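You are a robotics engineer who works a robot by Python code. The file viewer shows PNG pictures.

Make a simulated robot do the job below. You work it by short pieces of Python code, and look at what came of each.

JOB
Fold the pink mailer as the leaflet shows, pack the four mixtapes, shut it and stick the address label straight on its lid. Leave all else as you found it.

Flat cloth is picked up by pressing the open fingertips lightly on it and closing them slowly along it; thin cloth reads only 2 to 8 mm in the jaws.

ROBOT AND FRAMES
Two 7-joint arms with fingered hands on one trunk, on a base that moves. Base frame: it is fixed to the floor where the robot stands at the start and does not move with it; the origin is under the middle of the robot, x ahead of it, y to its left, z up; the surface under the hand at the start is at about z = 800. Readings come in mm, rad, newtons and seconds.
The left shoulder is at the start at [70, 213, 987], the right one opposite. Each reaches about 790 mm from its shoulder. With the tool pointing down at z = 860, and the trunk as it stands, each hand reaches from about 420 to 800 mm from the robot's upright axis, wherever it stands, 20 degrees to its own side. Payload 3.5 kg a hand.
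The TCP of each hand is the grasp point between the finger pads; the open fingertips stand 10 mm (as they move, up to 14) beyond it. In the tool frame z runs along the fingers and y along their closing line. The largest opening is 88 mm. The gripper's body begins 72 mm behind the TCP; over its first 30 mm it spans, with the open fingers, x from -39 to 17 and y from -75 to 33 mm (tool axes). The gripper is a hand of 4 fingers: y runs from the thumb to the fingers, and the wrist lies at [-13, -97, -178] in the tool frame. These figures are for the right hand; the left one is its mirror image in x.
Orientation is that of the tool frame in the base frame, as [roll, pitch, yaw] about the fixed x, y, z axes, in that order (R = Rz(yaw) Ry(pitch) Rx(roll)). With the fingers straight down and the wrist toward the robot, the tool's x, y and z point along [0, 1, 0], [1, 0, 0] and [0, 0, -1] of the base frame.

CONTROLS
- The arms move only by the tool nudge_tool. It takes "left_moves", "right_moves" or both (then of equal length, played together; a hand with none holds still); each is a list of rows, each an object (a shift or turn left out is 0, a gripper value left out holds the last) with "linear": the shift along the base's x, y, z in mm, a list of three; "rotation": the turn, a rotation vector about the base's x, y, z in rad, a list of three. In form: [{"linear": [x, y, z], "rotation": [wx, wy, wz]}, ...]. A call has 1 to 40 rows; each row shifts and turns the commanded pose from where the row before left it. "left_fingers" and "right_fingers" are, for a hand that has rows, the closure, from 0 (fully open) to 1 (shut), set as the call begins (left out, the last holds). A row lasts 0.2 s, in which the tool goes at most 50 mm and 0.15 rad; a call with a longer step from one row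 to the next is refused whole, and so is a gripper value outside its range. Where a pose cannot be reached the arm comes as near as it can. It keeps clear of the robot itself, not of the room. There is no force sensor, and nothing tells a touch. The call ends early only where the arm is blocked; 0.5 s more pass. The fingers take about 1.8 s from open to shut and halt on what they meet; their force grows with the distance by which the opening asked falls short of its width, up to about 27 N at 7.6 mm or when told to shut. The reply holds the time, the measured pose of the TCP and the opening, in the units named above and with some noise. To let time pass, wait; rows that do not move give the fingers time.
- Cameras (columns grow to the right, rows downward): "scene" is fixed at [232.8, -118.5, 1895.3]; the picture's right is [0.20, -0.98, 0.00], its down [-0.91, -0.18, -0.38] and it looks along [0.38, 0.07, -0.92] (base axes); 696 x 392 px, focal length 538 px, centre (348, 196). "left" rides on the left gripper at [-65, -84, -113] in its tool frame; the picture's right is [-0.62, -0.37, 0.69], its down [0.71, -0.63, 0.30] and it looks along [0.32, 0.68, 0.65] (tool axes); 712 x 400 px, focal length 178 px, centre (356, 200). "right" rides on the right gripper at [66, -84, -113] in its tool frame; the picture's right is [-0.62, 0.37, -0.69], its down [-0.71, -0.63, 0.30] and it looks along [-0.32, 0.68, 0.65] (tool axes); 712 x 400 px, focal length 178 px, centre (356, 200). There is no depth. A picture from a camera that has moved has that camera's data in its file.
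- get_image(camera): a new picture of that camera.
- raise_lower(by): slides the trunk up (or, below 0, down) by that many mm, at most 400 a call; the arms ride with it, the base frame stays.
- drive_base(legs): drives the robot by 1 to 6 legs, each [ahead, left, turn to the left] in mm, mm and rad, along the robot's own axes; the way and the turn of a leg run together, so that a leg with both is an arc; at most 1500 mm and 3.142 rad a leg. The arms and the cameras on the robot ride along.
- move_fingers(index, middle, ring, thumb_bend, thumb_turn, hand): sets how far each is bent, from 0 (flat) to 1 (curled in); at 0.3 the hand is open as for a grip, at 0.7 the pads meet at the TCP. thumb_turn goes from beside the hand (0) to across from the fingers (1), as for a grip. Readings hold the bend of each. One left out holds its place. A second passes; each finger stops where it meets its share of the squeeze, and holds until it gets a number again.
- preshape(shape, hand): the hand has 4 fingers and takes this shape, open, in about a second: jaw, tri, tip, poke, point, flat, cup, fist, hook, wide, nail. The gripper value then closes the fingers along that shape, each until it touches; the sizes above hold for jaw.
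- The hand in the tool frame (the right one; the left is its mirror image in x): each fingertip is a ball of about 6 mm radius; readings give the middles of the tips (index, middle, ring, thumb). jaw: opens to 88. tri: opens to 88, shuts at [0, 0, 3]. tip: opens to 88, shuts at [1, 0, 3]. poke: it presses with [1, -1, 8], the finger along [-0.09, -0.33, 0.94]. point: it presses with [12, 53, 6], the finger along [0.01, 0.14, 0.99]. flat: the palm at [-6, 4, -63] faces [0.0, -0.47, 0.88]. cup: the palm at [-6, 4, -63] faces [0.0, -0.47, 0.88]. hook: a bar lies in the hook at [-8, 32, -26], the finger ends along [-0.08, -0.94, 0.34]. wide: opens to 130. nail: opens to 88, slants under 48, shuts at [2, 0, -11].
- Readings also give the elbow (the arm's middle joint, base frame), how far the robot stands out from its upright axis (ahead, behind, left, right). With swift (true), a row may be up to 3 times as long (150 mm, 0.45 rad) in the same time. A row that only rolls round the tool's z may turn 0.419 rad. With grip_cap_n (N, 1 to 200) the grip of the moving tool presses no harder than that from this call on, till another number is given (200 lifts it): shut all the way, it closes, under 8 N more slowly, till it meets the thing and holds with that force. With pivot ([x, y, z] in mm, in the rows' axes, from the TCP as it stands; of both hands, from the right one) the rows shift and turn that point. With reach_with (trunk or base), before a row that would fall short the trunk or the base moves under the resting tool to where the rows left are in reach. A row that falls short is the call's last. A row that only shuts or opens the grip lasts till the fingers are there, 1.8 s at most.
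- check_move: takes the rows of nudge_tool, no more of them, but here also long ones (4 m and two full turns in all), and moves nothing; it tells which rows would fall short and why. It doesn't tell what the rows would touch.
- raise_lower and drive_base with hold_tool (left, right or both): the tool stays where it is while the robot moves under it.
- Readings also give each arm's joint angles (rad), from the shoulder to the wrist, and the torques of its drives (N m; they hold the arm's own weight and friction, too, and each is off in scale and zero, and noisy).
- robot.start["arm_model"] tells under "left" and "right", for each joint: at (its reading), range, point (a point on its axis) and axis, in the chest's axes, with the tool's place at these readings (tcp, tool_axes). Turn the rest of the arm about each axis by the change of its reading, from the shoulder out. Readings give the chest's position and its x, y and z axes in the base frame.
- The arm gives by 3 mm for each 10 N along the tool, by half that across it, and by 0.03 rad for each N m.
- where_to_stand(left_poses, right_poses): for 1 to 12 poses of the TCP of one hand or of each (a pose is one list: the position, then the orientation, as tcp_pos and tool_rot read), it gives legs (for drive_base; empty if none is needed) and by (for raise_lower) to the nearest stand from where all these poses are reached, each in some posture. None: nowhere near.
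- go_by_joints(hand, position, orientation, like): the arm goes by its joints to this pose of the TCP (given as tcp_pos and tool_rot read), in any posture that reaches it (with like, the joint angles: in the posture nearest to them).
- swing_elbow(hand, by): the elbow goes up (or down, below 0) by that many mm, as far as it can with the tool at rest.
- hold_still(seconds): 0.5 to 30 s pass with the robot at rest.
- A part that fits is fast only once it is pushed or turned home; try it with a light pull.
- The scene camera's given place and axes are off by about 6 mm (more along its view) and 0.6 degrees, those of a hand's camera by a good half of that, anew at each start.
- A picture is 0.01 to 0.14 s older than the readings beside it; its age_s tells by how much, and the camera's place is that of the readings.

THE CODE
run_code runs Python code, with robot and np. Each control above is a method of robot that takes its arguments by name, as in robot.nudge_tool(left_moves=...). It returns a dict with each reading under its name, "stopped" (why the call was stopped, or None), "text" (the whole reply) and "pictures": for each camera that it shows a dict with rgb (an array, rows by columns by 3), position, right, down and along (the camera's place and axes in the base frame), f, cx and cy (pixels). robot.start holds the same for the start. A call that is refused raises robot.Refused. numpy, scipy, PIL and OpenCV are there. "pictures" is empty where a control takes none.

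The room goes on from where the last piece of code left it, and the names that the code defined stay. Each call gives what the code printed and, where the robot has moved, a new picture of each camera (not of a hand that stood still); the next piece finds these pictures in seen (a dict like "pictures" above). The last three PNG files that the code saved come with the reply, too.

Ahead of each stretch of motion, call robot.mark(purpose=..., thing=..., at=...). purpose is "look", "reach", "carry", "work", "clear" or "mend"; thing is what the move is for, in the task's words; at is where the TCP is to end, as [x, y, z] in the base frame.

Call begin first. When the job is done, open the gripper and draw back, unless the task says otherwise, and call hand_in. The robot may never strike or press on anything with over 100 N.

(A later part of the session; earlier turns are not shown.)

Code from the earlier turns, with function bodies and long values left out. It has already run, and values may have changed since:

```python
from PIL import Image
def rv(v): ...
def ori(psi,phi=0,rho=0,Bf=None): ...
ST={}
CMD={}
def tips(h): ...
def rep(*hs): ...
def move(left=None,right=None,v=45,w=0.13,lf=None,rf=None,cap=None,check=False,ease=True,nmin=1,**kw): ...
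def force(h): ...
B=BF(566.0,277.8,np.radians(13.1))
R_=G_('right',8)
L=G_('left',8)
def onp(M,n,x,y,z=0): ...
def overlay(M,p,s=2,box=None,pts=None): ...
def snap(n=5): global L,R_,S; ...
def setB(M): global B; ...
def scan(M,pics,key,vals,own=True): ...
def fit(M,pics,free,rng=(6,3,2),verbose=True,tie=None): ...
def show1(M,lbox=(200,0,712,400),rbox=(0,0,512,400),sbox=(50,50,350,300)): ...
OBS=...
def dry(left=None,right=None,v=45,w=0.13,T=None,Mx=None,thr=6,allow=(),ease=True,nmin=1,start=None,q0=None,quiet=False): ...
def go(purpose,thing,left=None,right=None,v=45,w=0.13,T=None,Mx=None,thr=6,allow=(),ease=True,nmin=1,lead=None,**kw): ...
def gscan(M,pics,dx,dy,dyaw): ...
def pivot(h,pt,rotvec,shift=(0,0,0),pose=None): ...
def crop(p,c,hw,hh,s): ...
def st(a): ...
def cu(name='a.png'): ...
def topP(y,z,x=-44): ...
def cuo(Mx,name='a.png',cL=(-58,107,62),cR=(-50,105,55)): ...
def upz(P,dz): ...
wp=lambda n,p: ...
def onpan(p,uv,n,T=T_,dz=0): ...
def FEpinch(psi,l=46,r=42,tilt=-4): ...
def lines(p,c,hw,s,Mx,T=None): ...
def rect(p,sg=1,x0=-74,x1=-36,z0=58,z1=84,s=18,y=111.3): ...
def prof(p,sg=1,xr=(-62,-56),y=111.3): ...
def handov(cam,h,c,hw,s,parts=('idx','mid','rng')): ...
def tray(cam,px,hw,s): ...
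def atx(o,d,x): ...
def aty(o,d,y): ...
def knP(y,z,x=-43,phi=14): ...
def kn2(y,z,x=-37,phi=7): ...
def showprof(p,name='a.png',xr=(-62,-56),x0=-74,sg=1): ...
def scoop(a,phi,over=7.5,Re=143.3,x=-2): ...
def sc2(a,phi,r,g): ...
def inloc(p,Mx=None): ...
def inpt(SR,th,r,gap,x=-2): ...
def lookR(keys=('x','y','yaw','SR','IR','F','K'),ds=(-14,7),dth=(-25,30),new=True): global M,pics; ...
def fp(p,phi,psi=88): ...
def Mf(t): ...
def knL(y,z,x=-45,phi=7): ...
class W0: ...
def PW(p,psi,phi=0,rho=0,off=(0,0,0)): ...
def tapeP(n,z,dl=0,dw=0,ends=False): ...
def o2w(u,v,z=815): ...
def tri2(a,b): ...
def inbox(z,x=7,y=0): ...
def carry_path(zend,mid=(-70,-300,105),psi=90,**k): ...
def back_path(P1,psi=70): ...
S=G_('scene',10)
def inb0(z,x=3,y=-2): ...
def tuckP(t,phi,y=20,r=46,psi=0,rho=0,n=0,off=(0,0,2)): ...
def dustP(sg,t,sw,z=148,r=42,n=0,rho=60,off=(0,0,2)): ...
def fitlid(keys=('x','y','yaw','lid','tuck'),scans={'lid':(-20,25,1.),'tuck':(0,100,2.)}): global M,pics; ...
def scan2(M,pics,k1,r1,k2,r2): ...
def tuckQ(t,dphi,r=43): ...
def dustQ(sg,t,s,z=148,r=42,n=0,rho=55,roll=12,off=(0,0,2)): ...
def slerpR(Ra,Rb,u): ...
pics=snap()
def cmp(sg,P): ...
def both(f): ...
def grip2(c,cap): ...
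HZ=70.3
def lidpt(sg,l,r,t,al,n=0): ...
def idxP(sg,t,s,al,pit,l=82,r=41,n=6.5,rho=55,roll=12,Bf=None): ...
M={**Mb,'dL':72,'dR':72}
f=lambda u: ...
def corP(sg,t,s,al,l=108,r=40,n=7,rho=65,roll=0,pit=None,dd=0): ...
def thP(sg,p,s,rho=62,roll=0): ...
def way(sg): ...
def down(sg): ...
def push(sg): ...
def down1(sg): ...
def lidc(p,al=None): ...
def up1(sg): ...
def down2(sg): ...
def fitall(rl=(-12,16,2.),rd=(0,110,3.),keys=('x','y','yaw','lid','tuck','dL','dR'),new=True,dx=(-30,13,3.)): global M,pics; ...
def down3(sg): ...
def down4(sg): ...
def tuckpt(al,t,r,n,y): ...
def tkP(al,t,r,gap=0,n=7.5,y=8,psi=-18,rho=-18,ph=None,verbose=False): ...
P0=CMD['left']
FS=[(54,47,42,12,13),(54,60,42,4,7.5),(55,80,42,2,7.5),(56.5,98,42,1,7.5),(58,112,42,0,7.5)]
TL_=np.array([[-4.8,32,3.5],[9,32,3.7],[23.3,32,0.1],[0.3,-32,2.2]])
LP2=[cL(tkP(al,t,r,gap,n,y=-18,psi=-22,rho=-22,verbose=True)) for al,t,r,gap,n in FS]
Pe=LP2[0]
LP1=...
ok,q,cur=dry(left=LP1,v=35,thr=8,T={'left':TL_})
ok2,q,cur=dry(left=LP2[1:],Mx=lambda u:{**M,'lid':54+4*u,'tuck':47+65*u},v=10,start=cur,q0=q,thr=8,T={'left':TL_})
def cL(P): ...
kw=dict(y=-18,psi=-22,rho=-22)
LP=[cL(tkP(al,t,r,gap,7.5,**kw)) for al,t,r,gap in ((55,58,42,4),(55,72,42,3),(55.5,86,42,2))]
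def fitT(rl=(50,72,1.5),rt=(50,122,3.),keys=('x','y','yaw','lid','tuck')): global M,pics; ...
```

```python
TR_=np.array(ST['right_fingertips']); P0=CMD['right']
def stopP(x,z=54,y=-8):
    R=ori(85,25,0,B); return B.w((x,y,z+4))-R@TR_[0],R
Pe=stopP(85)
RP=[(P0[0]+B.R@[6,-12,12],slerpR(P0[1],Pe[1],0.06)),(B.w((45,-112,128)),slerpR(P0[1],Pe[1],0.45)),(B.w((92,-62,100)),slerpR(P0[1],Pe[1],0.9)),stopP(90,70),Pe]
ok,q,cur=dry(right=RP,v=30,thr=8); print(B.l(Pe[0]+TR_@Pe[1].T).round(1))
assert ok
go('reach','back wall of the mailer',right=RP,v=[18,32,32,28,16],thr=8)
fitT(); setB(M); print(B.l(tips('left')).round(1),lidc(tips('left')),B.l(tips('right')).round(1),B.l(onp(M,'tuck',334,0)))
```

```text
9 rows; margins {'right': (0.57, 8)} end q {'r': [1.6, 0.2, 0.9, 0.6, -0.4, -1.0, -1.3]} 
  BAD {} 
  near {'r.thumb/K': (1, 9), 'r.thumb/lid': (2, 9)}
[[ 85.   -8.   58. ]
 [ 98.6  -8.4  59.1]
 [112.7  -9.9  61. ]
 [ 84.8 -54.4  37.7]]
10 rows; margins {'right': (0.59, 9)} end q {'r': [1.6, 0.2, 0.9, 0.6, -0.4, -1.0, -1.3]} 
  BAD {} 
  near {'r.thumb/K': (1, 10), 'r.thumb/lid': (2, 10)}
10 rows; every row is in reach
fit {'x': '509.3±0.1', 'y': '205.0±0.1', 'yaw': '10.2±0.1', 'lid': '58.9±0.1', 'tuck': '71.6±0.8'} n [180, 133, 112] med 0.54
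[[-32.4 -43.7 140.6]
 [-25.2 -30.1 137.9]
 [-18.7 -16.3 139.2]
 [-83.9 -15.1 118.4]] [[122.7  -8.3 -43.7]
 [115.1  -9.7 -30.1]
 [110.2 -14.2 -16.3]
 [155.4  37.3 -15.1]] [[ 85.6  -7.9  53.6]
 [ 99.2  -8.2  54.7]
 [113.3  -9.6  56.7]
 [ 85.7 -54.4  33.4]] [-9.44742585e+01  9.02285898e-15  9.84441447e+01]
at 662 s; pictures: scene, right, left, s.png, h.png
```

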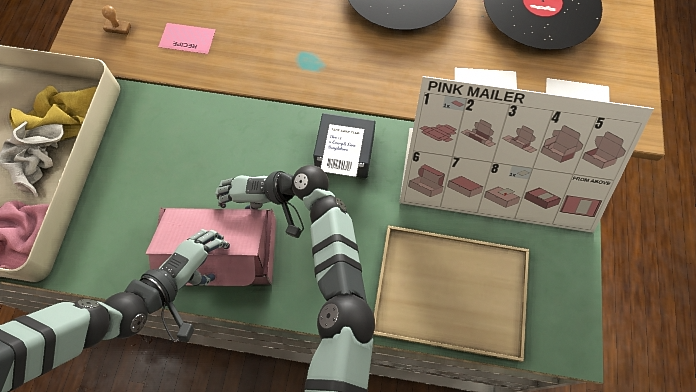

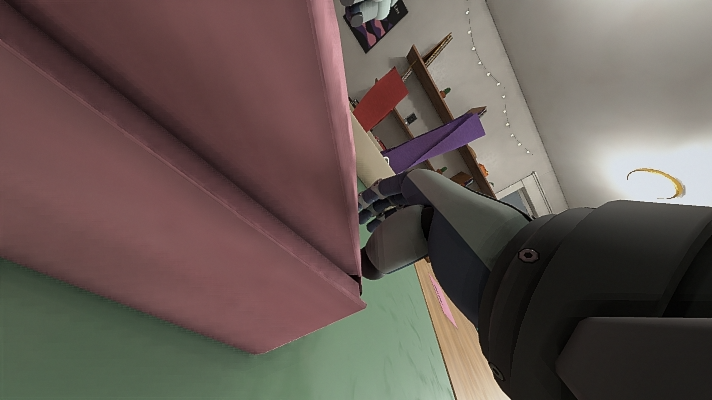

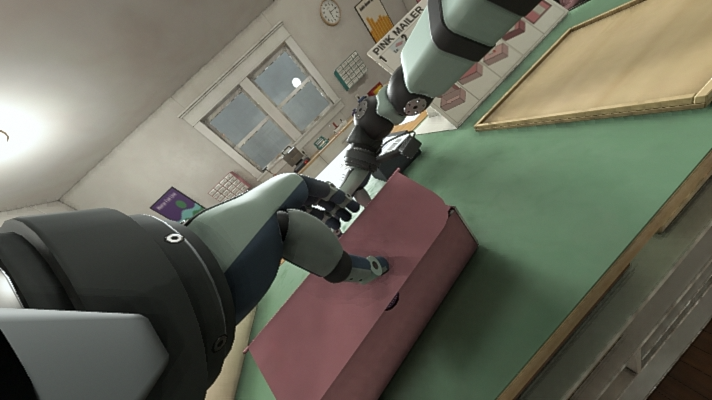

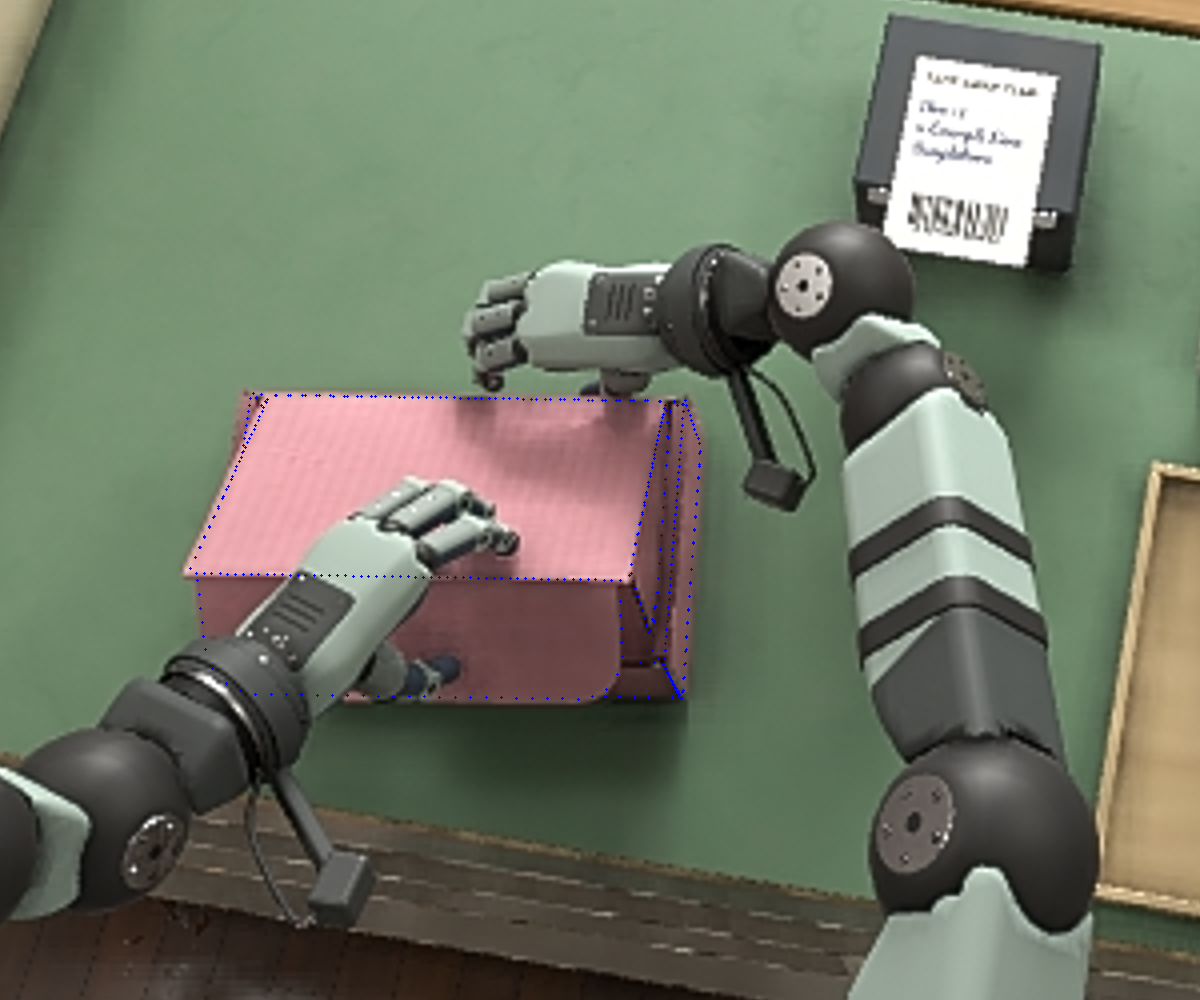

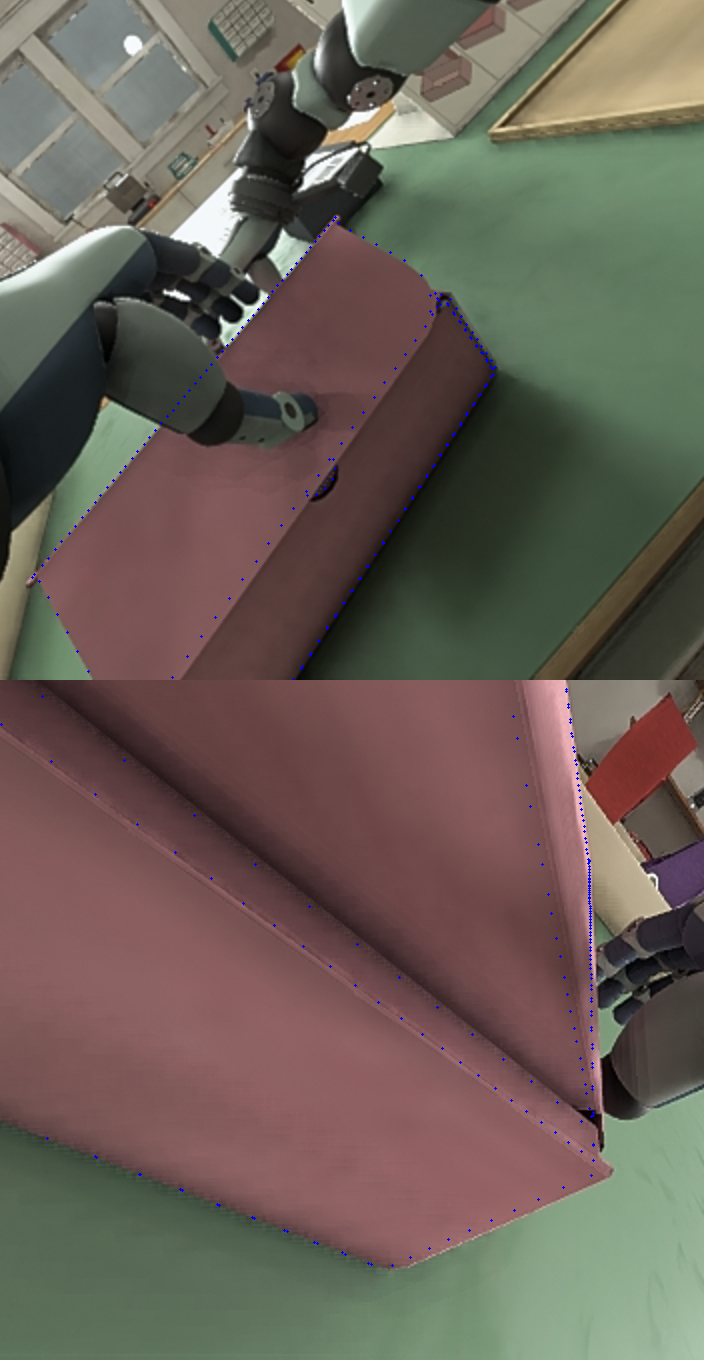

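```python
def stopP(x,z=54,y=-8,psi=91.5):
    R=ori(psi,25,0,B); return B.w((x,y,z+4))-R@TR_[0],R
def cL(P): return P[0]+B.R@np.array([3.,0,-0.5]),P[1]
LP=[cL(tkP(al,t,r,gap,7.5,verbose=True,**kw)) for al,t,r,gap in ((59,78,42,3),(59,88,41,3),(58.5,100,38,3),(58,112,35,3))]
RP=[stopP(78),stopP(77),stopP(77),stopP(77)]
go('work','tuck flap of the lid',left=LP,right=RP,lead='left',Mx=lambda u:{**M,'tuck':76+36*max(0,u*1.3-0.3)},v=[5,7,7,7],w=0.07,thr=8)
M['tuck']=108; fitT(rl=(54,68,1.),rt=(86,122,2.)); setB(M); print(B.l(tips('left')).round(1),lidc(tips('left')),B.l(tips('right')).round(1),B.l(onp(M,'tuck',335,0)))
Image.fromarray(st(crop(L,B.w((-65,-20,80)),100,90,5))).save('a.png')
```

```text
59 78 26.0 [[119.6, -9.0, -46.8], [112.5, -10.1, -35.0], [107.9, -13.6, -21.5], [150.3, 39.5, -18.0]] [-80.7 -18.  113.8] tip [-89.5   0.   93.3]
59 88 28.3 [[114.5, -9.0, -46.8], [107.4, -10.4, -35.0], [102.9, -14.0, -21.5], [143.1, 40.7, -18.0]] [-75.2 -18.  109.1] tip [-80.8   0.   86.6]
58.5 100 24.1 [[103.1, -9.0, -46.8], [96.0, -9.9, -35.0], [91.2, -13.3, -21.5], [135.0, 38.7, -18.0]] [-66.8 -18.  107.8] tip [-69.    0.   81.8]
58 112 17.8 [[91.5, -9.0, -46.8], [84.3, -9.2, -35.0], [79.3, -12.1, -21.5], [128.0, 35.3, -18.0]] [-58.8 -18.  108.2] tip [-56.2   0.   79.4]
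7 rows; margins {'left': (0.35, 1), 'right': (0.42, 2)} end q {'l': [2.3, 0.3, 0.7, 2.0, 0.2, 0.3, -0.3], 'r': [1.5, 0.2, 1.0, 0.5, -0.3, -1.2, -1.5]} 
  BAD {} 
  near {'l.thumb/tuck': (-6, 4), 'r.idx/K': (-1, 3), 'l.idx/lid': (0, 2), 'r.idx/lid': (0, 3), 'r.thumb/K': (1, 1), 'l.mid/lid': (2, 1), 'r.thumb/lid': (2, 1)}
7 rows; every row is in reach
fit {'x': '513.2±0.1', 'y': '204.6±0.1', 'yaw': '10.3±0.1', 'lid': '57.8±0.1', 'tuck': '98.4±0.3'} n [296, 259, 123] med 0.51
[[ -8.3 -43.3 125.1]
 [ -1.1 -29.8 121.5]
 [  2.6 -16.3 121.1]
 [-64.8 -14.1 106.3]] [[ 94.2  -5.6 -43.3]
 [ 86.2  -6.4 -29.8]
 [ 82.8  -8.  -16.3]
 [132.1  40.4 -14.1]] [[ 76.   -4.5  54.4]
 [ 89.9  -5.4  56. ]
 [104.1  -5.3  58. ]
 [ 81.2 -52.7  34.6]] [-7.10167056e+01  1.32837867e-14  8.30624360e+01]
at 663 s; pictures: scene, right, left, s.png, h.png, a.png
```

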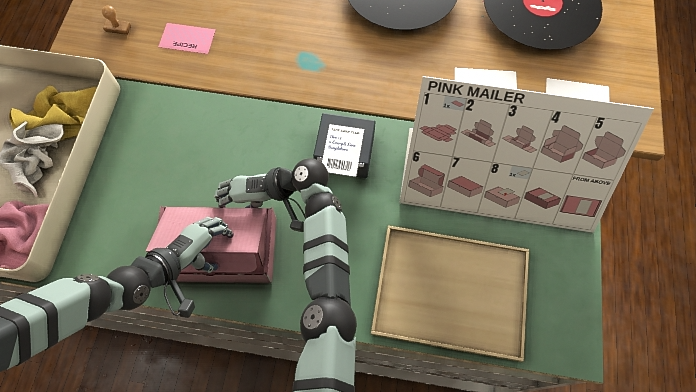

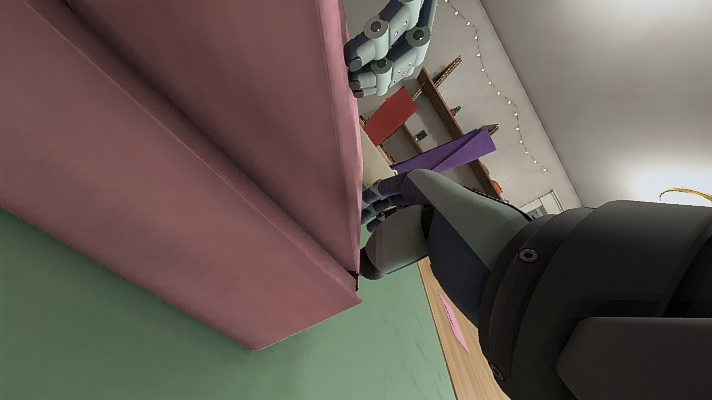

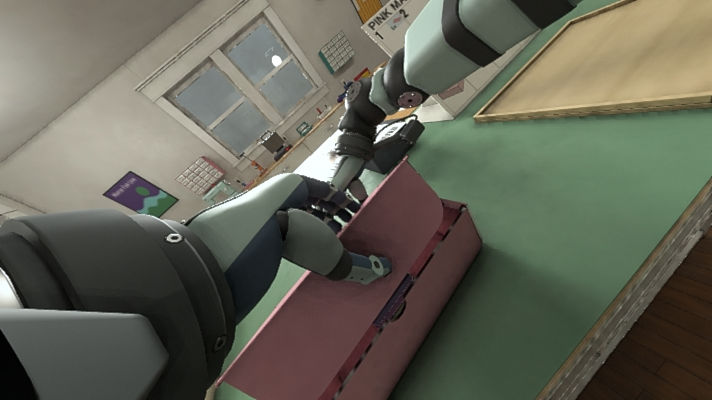

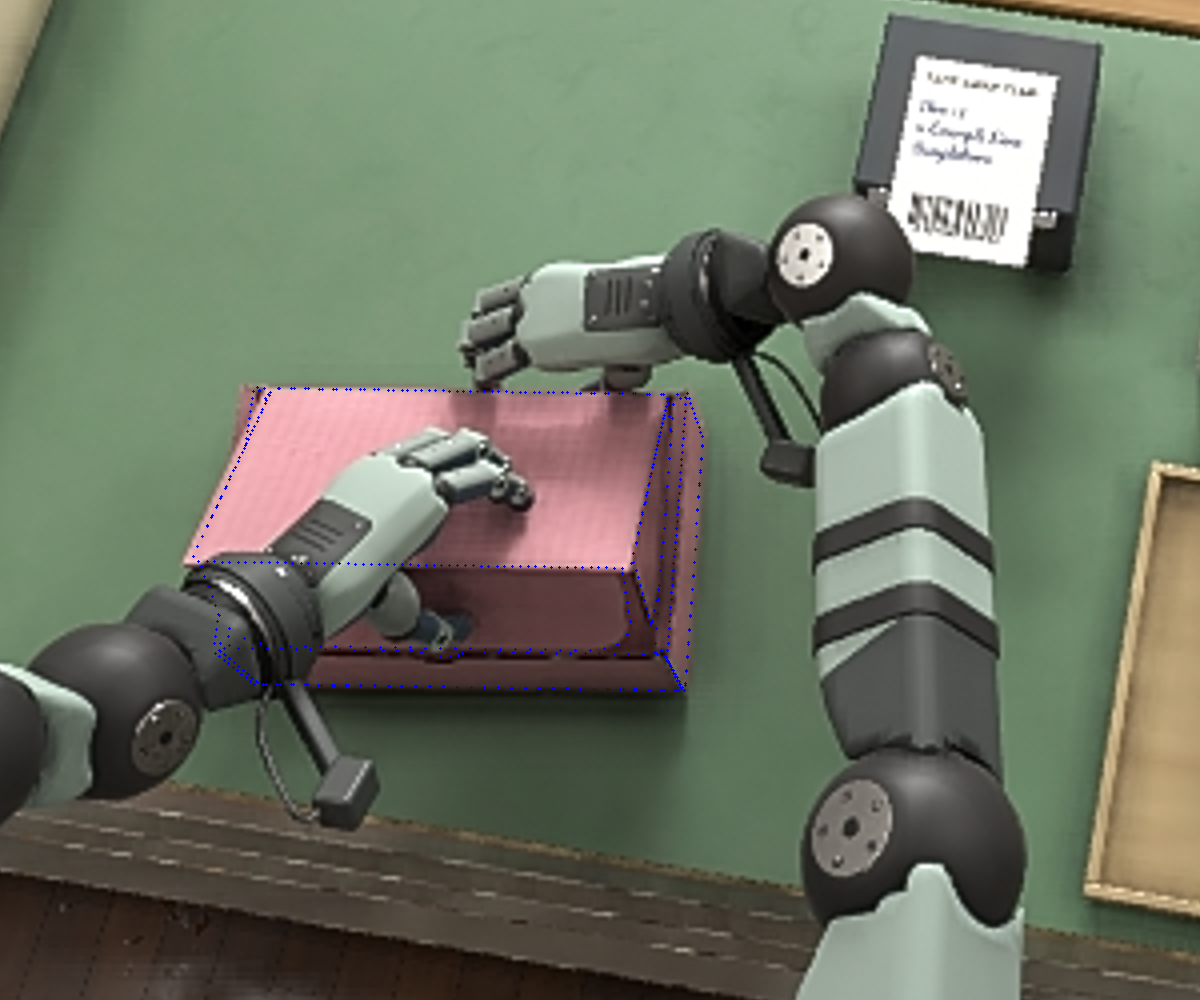

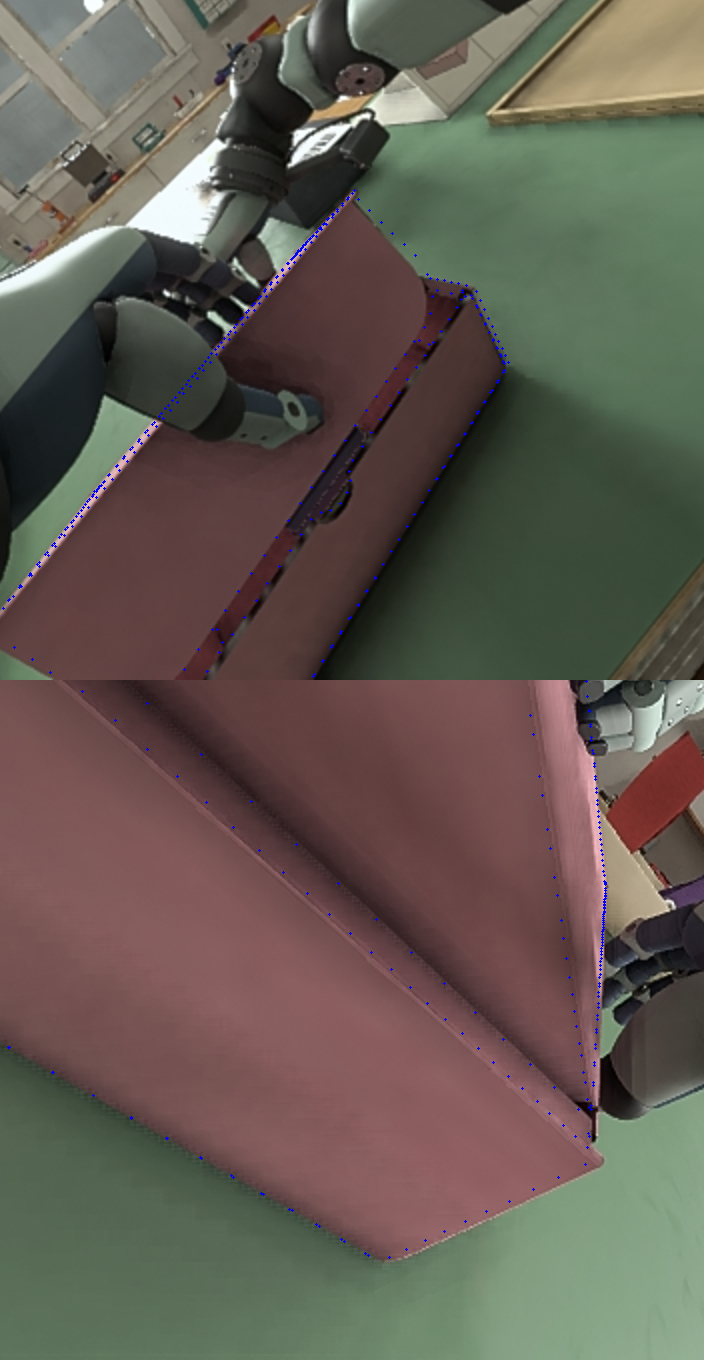

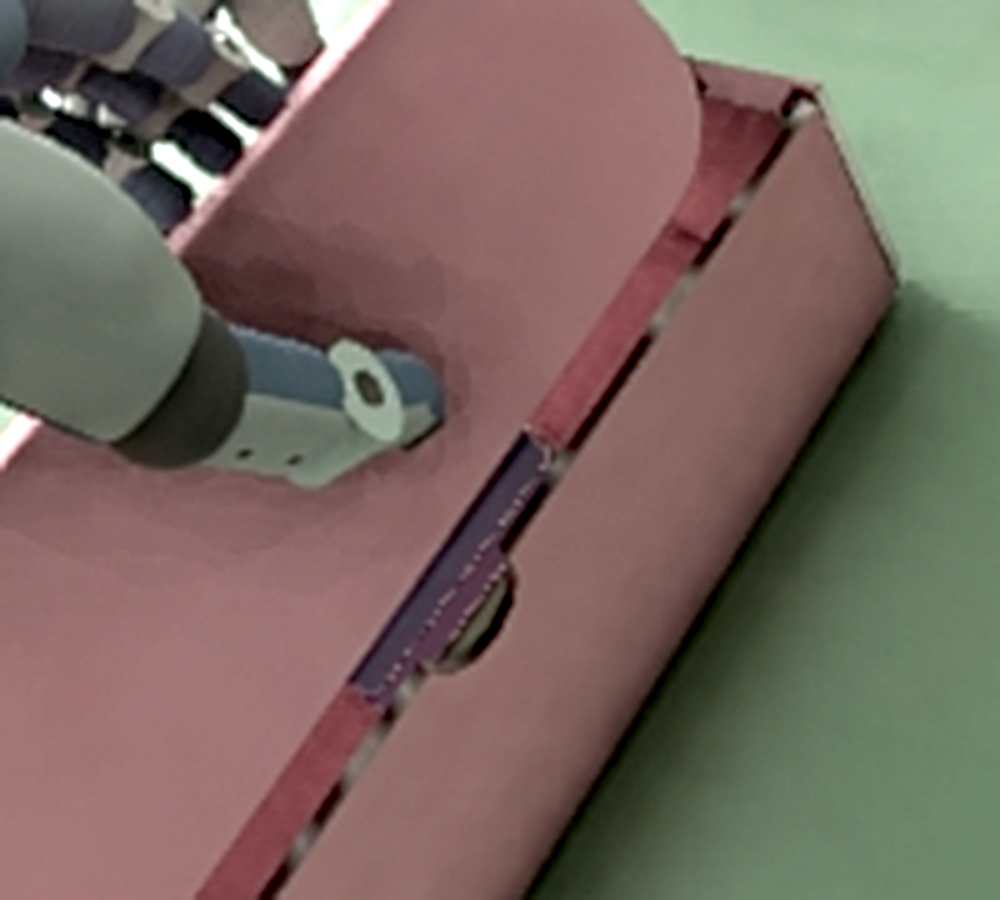

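```python
P=(CMD['left'][0]+B.R@np.array([7.5,0,0.5]),CMD['left'][1])
go('work','tuck flap of the lid',left=[P],v=4,thr=8)
pics=snap(8)
M=fit(M,pics,['x','y','yaw','lid'],rng=(4,2)); setB(M); th=lidc(tips('left'))[3]; M['tuck']=90+np.degrees(np.arctan2(134.2-th[0],th[1])+np.arcsin(7.3/np.hypot(134.2-th[0],th[1])))
print(M['tuck'],lidc(tips('left')),B.l(onp(M,'tuck',336,0)),force('left')[0])
pts=[onp(M,'tuck',336,y) for y in range(-70,71,20)]+[onp(M,'tuck',x,-97.5) for x in (275,290,305)]
Image.fromarray(np.hstack([overlay(M,L,4,(280,150,500,400),pts=pts),overlay(M,S,8,(180,200,290,325),pts=pts)])).save('a.png')
```

```text
3 rows; margins {'left': (0.45, 1)} end q {'l': [2.4, 0.1, 0.5, 2.0, 0.0, 0.3, -0.2]} 
  BAD {} 
  near {'l.thumb/tuck': (-7, 1), 'l.idx/lid': (0, 1), 'l.mid/lid': (1, 1), 'l.rng/lid': (2, 1)}
3 rows; every row is in reach
fit {'x': '512.3±0.1', 'y': '204.1±0.0', 'yaw': '10.4±0.1', 'lid': '56.4±0.1'} n [261, 215, 122] med 0.58
115.18968576903725 [[ 86.2  -8.4 -43.7]
 [ 78.2  -9.4 -30.2]
 [ 74.9 -11.1 -16.8]
 [124.3  38.2 -14.1]] [-5.28994235e+01  2.37160353e-15  8.01154876e+01] [-4.8  0.7  3.7]
at 665 s; pictures: scene, left, a.png
```

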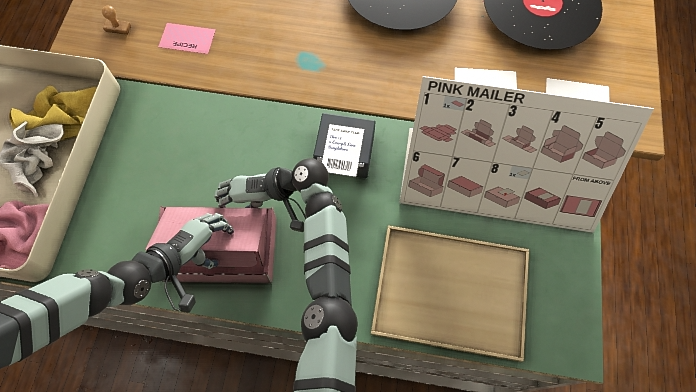

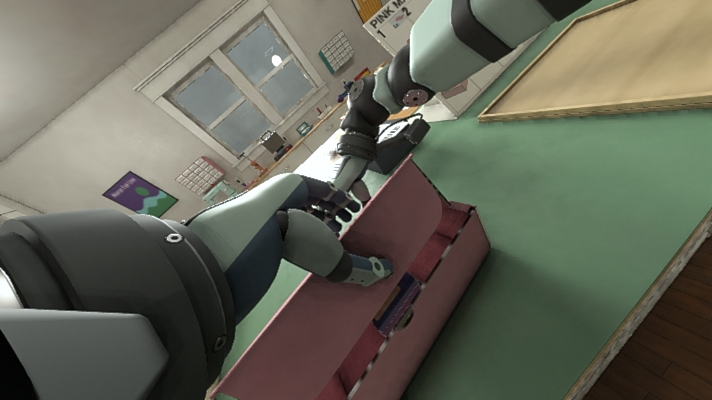

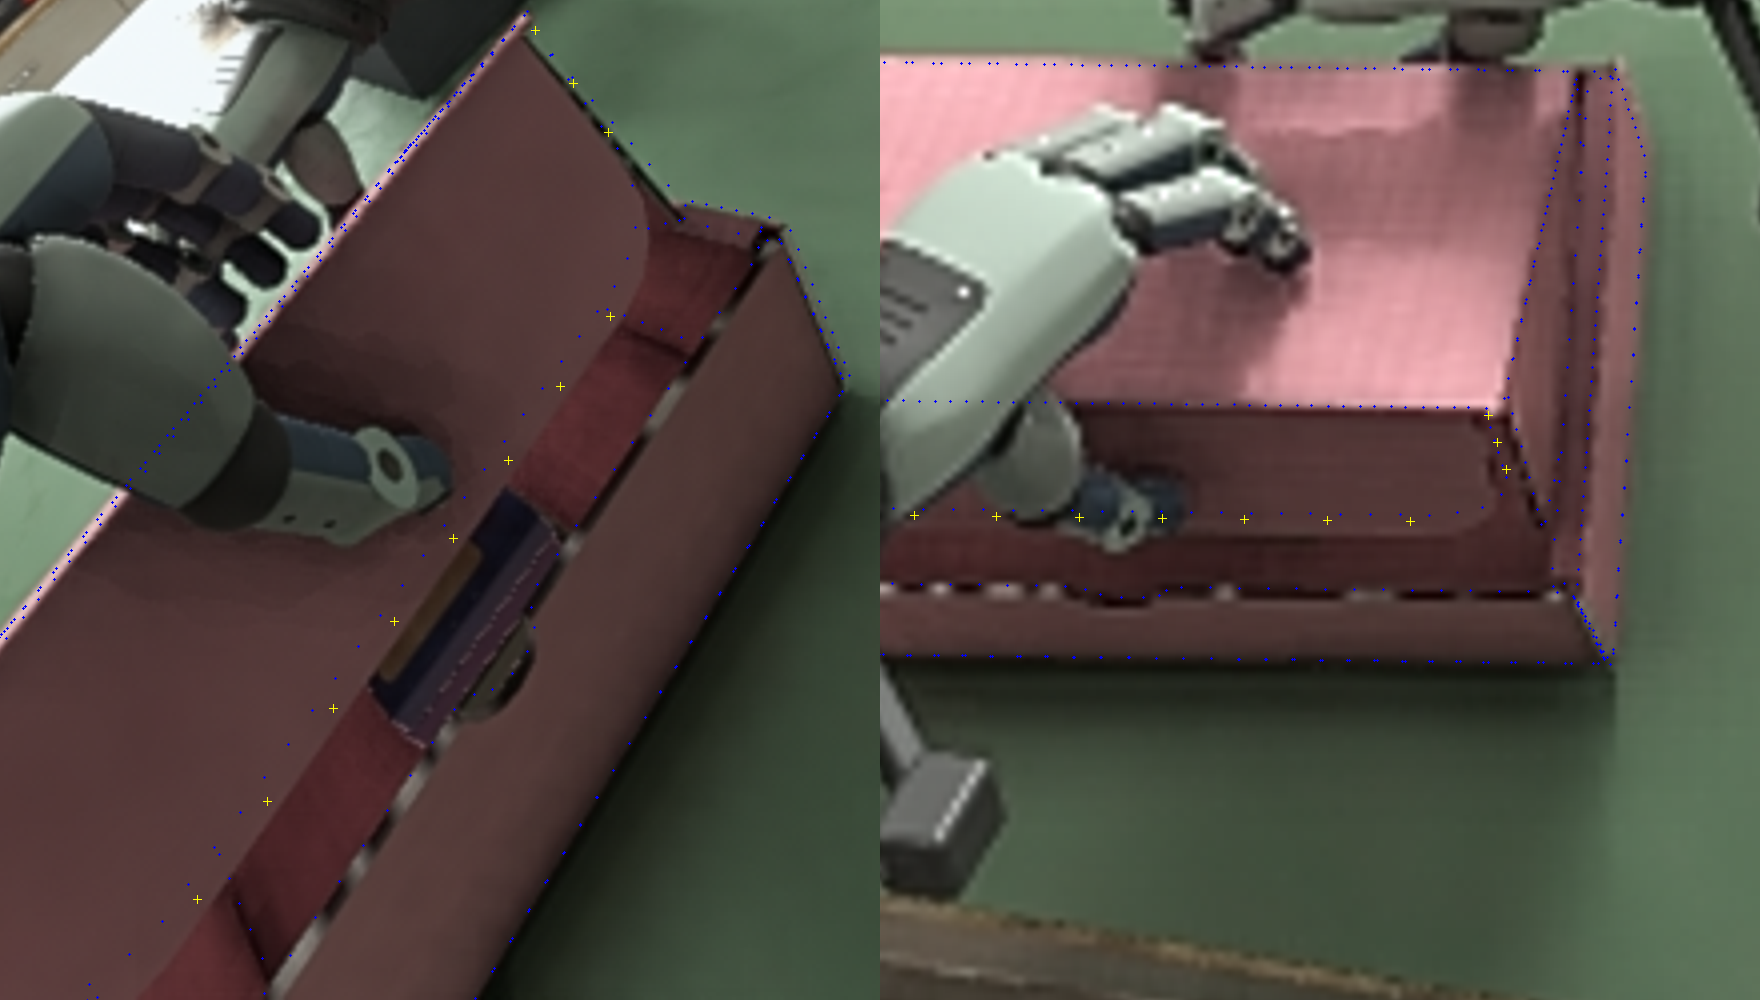

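```python
hp=B.w((68.5,0,HZ)); ax=B.R@np.array([0,-1.,0])
LP=[pivot('left',hp,ax*np.radians(a)) for a in (4,8,12)]
go('work','lid of the mailer',left=LP,Mx=lambda u:{**M,'lid':56.4+max(0,12*u-1.5)},v=7,w=0.05,thr=8)
pics=snap(8); M['lid']=66.5; M['tuck']=112
M=scan(M,pics,'lid',np.arange(58,72,1.),own=False); M=fit(M,pics,['x','y','yaw','lid'],rng=(4,2)); setB(M); print(lidc(tips('left')),B.l(tips('left')).round(1),force('left')[0])
Image.fromarray(np.hstack([overlay(M,L,4,(280,150,500,400)),overlay(M,S,8,(180,200,290,325))])).save('a.png')
```

```text
5 rows; margins {'left': (0.43, 5)} end q {'l': [2.3, 0.2, 0.6, 2.1, 0.0, 0.7, -0.4]} 
  BAD {} 
  near {'l.thumb/tuck': (-2, 1), 'l.idx/lid': (-2, 3), 'l.mid/lid': (-1, 4), 'l.rng/lid': (1, 4), 'l.thumb/F': (5, 5)}
5 rows; every row is in reach
fit {'x': '513.7±0.1', 'y': '204.2±0.0', 'yaw': '10.4±0.1', 'lid': '65.6±0.0'} n [272, 151, 142] med 0.40
[[ 90.3  -4.5 -43. ]
 [ 83.1  -5.9 -31.2]
 [ 79.1  -8.9 -16.9]
 [122.5  41.6 -14.8]] [[-1.190e+01 -4.300e+01  1.115e+02]
 [-4.800e+00 -3.120e+01  1.099e+02]
 [ 1.000e-01 -1.690e+01  1.109e+02]
 [-6.020e+01 -1.480e+01  8.280e+01]] [-3.9  0.5  4.5]
at 666 s; pictures: scene, left, a.png
```

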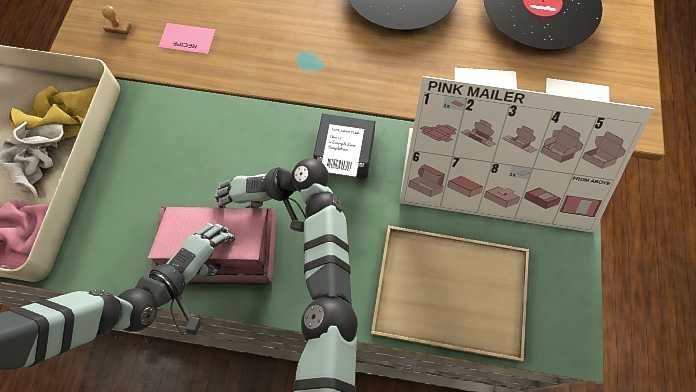

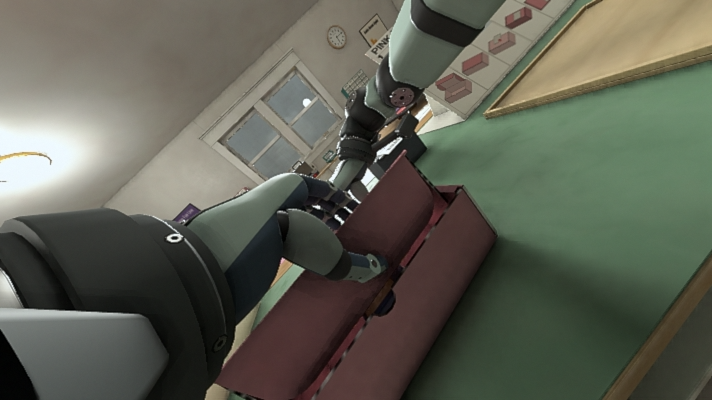

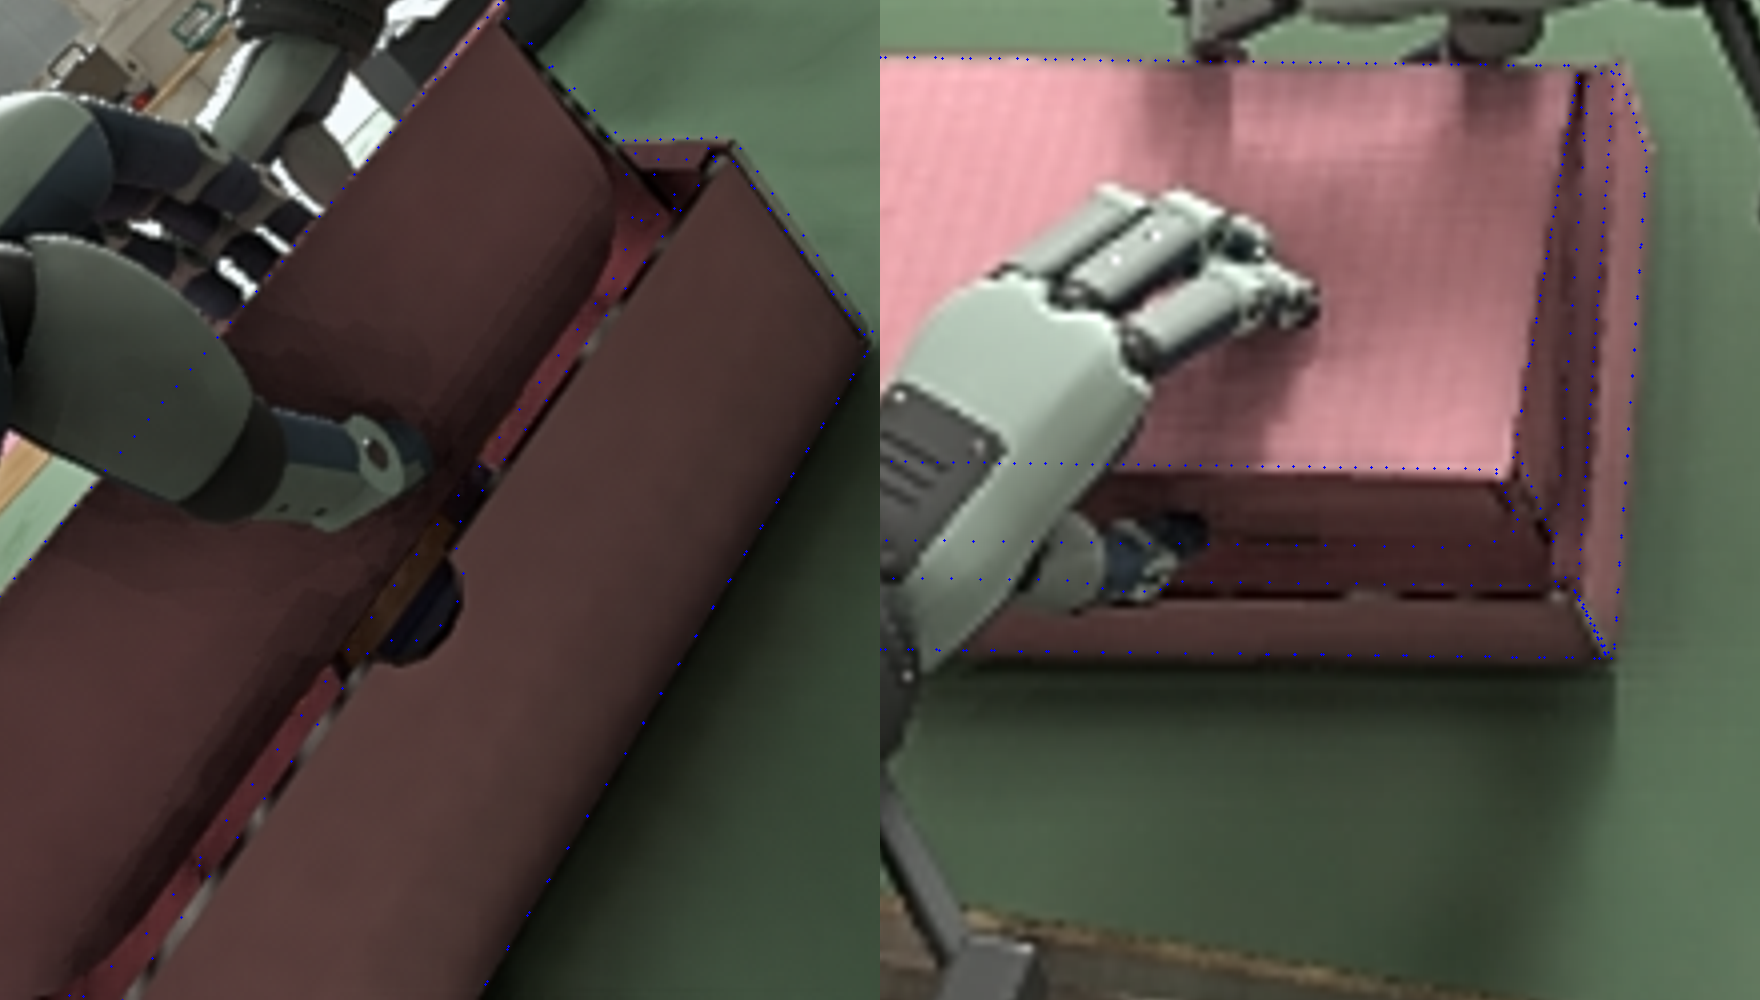

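```python
TLm=np.array([[-6.1,31,4.5],[9.6,31.3,4.2],[24.2,32.5,0],[0,-32,1.9]])
def prP(al,ph,l,y=-40,dd=-4.6,psi=-22,rho=-22,v=False):
    R=B.R@rv([0,-np.radians(ph),0])@ori(psi,0,rho); a=np.radians(al)
    u=B.R@np.array([-np.sin(a),0,np.cos(a)]); n=B.R@np.array([-np.cos(a),0,-np.sin(a)])
    W=TLm@R.T; p=B.w((68.5,y,HZ))+u*l-W[0]; p=p+n*(dd-((p+W[:3]-B.w((68.5,0,HZ)))@n).max())
    if v: print(al,ph,B.l(p+W).round(1).tolist())
    return p,R
LP=[prP(*a,v=True) for a in ((67.5,20,91),(70.5,8,94),(78,4,98),(86,6,101),(90.5,8,102))]
LP=[(p+B.R@[1,0,-1.],R) for p,R in LP]
ok,q,cur=dry(left=LP,Mx=lambda u:{**M,'lid':66+24*u**1.5,'tuck':103-12*u},v=9,w=0.1,thr=6)
go('work','lid of the mailer',left=LP,Mx=lambda u:{**M,'lid':66+24*u**1.5,'tuck':103-12*u},v=10,w=0.1,thr=6)
pics=snap(8); M['lid']=89; M['tuck']=90; M['dL']=M['dR']=87
M=gscan(M,pics,np.arange(-10,5,2.),np.arange(-4,5,2.),np.arange(-3,3.1,1.))
M=scan(M,pics,'lid',np.arange(80,94,.5),own=False); M=fit(M,pics,['x','y','yaw','lid'],rng=(4,2)); setB(M); print(B.l(tips('left')).round(1),force('left')[0]); rep('left')
Image.fromarray(np.hstack([overlay(M,L,4,(280,150,500,400)),overlay(M,S,8,(145,190,290,315))])).save('a.png')
```

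```text
67.5 20 [[-13.7, -40.0, 109.6], [-6.4, -26.5, 106.3], [0.5, -13.0, 107.1], [-66.3, -10.3, 90.6]]
70.5 8 [[-17.8, -40.0, 108.2], [-11.3, -26.5, 103.4], [-4.4, -13.0, 102.8], [-73.2, -10.3, 100.5]]
78 4 [[-25.6, -40.0, 98.9], [-19.5, -26.5, 93.7], [-12.6, -13.0, 92.6], [-81.4, -10.3, 95.1]]
86 6 [[-31.6, -40.0, 86.8], [-25.3, -26.5, 81.8], [-18.4, -13.0, 81.0], [-87.2, -10.3, 81.1]]
90.5 8 [[-33.6, -40.0, 79.5], [-27.1, -26.5, 74.7], [-20.2, -13.0, 74.1], [-89.0, -10.3, 71.8]]
9 rows; margins {'left': (0.44, 1)} end q {'l': [2.3, 0.3, 0.7, 2.0, 0.2, 0.3, -0.3]} 
  BAD {} 
  near {'l.thumb/tuck': (-8, 1), 'l.rng/lid': (-7, 8), 'l.mid/lid': (-6, 8), 'l.idx/lid': (-2, 1)}
9 rows; margins {'left': (0.44, 1)} end q {'l': [2.3, 0.3, 0.7, 2.0, 0.2, 0.3, -0.3]} 
  BAD {} 
  near {'l.thumb/tuck': (-8, 1), 'l.rng/lid': (-7, 8), 'l.mid/lid': (-6, 8), 'l.idx/lid': (-2, 1)}
9 rows; every row is in reach
fit {'x': '508.3±0.1', 'y': '208.0±0.0', 'yaw': '9.1±0.1', 'lid': '91.1±0.1'} n [233, 273, 120] med 0.36
[[-25.2 -41.7  82.6]
 [-21.5 -29.7  78.1]
 [-13.4 -16.9  76.8]
 [-81.8 -15.5  73.3]] [0.1 1.3 6.9]
left tcp [-52.4 -25.7  79.3] err [0.9 1.9 2.6] rot [-0.001 -0.014  0.006] gap 49.5 bend [0.47, 0.48, 0.46, 0.48, 1.0]
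   tips [[-25.2, -41.7, 82.6], [-21.5, -29.7, 78.1], [-13.4, -16.9, 76.8], [-81.8, -15.5, 73.3]] 
   tool [[-4.8, 31.2, 2.8], [8.5, 29.9, 2.9], [23.1, 32.7, -0.2], [-0.2, -31.7, 1.7]] 
   q [2.473, 0.003, 0.377, 2.023, -0.159, 0.269, -0.07] tq [8.1, 0.62, 0.72, -1.65, -0.33, -0.14, 0.04]
at 668 s; pictures: scene, left
```

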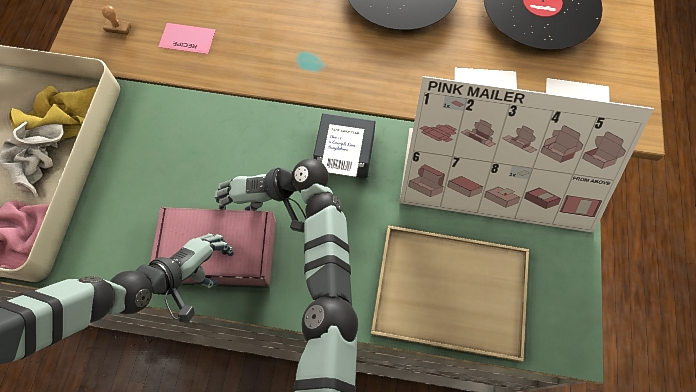

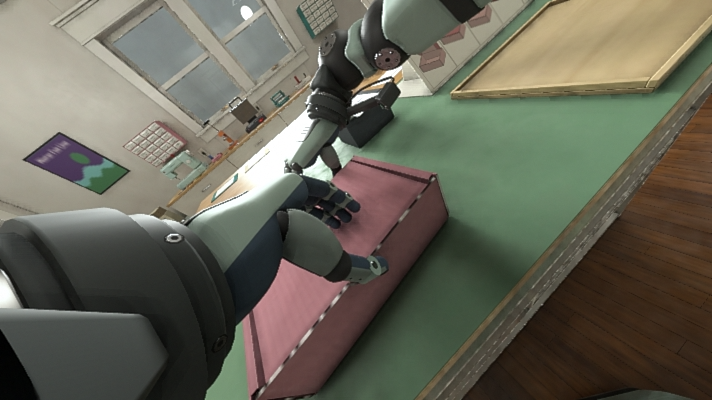

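```python
import inspect
print(M)
print(CMD)
rep()
```

```text
{'x': 508.28702800210283, 'y': 208.04420590663327, 'yaw': 9.092012913083508, 'z': 802, 'rx': 0, 'ry': 0, 'F': 90.98630897253658, 'K': 90.08582199605472, 'lid': 91.13560555778606, 'tuck': 90, 'eFL': 90, 'eKL': 90, 'SL': 90.5, 'TL': 90, 'IL': 90, 'dL': 87, 'eFR': 90, 'eKR': 90, 'SR': 90, 'TR': 90, 'IR': 90, 'dR': 87}
{'left': (array([460.03432728, 172.37497085, 876.74012878]), array([[ 0.23365834,  0.97086165,  0.05321129],
       [ 0.91723431, -0.20193212, -0.34337244],
       [-0.32262207,  0.12903905, -0.93769074]])), 'right': (array([595.73499651, 188.66179828, 850.4131449 ]), array([[-0.97906458, -0.18447884, -0.0860239 ],
       [-0.20354988,  0.88733385,  0.41377057],
       [ 0.        ,  0.42261826, -0.90630779]]))}
left tcp [-52.4 -25.7  79.3] err [0.9 1.9 2.6] rot [-0.001 -0.014  0.006] gap 49.5 bend [0.47, 0.48, 0.46, 0.48, 1.0]
   tips [[-25.2, -41.7, 82.6], [-21.5, -29.7, 78.1], [-13.4, -16.9, 76.8], [-81.8, -15.5, 73.3]] 
   tool [[-4.8, 31.2, 2.8], [8.5, 29.9, 2.9], [23.1, 32.7, -0.2], [-0.2, -31.7, 1.7]] 
   q [2.473, 0.003, 0.377, 2.023, -0.159, 0.269, -0.07] tq [8.1, 0.62, 0.72, -1.65, -0.33, -0.14, 0.04]
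right tcp [ 84.  -32.5  46.3] err [ 0.7  0.4 -4.1] rot [0.    0.001 0.003] gap 39.1 bend [0.52, 0.52, 0.52, 0.5, 1.0]
   tips [[77.9, -8.0, 53.1], [91.9, -7.7, 54.9], [106.1, -7.2, 56.9], [84.4, -55.2, 33.5]] 
   tool [[4.9, 25.4, 4.3], [-9.1, 25.8, 2.5], [-23.3, 26.4, 0.6], [0.7, -25.9, 2.0]] 
   q [1.511, 0.162, 0.963, 0.421, -0.382, -1.264, -1.363] tq [17.75, -0.54, 3.19, -3.31, -0.76, 0.08, -0.02]
at 668 s; pictures: none, as the robot has not moved
```

```python
snap(6)
Image.fromarray(S['rgb']).resize((1392,784),Image.BICUBIC).save('s.png')
Image.fromarray(L['rgb']).resize((1424,800),Image.BICUBIC).save('l.png')
Image.fromarray(R_['rgb']).resize((1424,800),Image.BICUBIC).save('r.png')
print(OBS)
```

```text
{'disp': ([733, -62, 800], [845, 58, 873]), 'basket': ([375, 540, 800], [870, 1000, 890]), 'tray': ([398, -436, 800], [638, -128, 823]), 'leaf': ([690, -560, 800], [900, -140, 1090]), 'table': ([372, -590, 700], [1300, 1000, 799.5]), 'cloth': ([430, 715, 800], [830, 900, 1250]), 'label': ([699, -47, 870], [820, 37, 874])}
at 668 s; pictures: s.png, l.png, r.png
```

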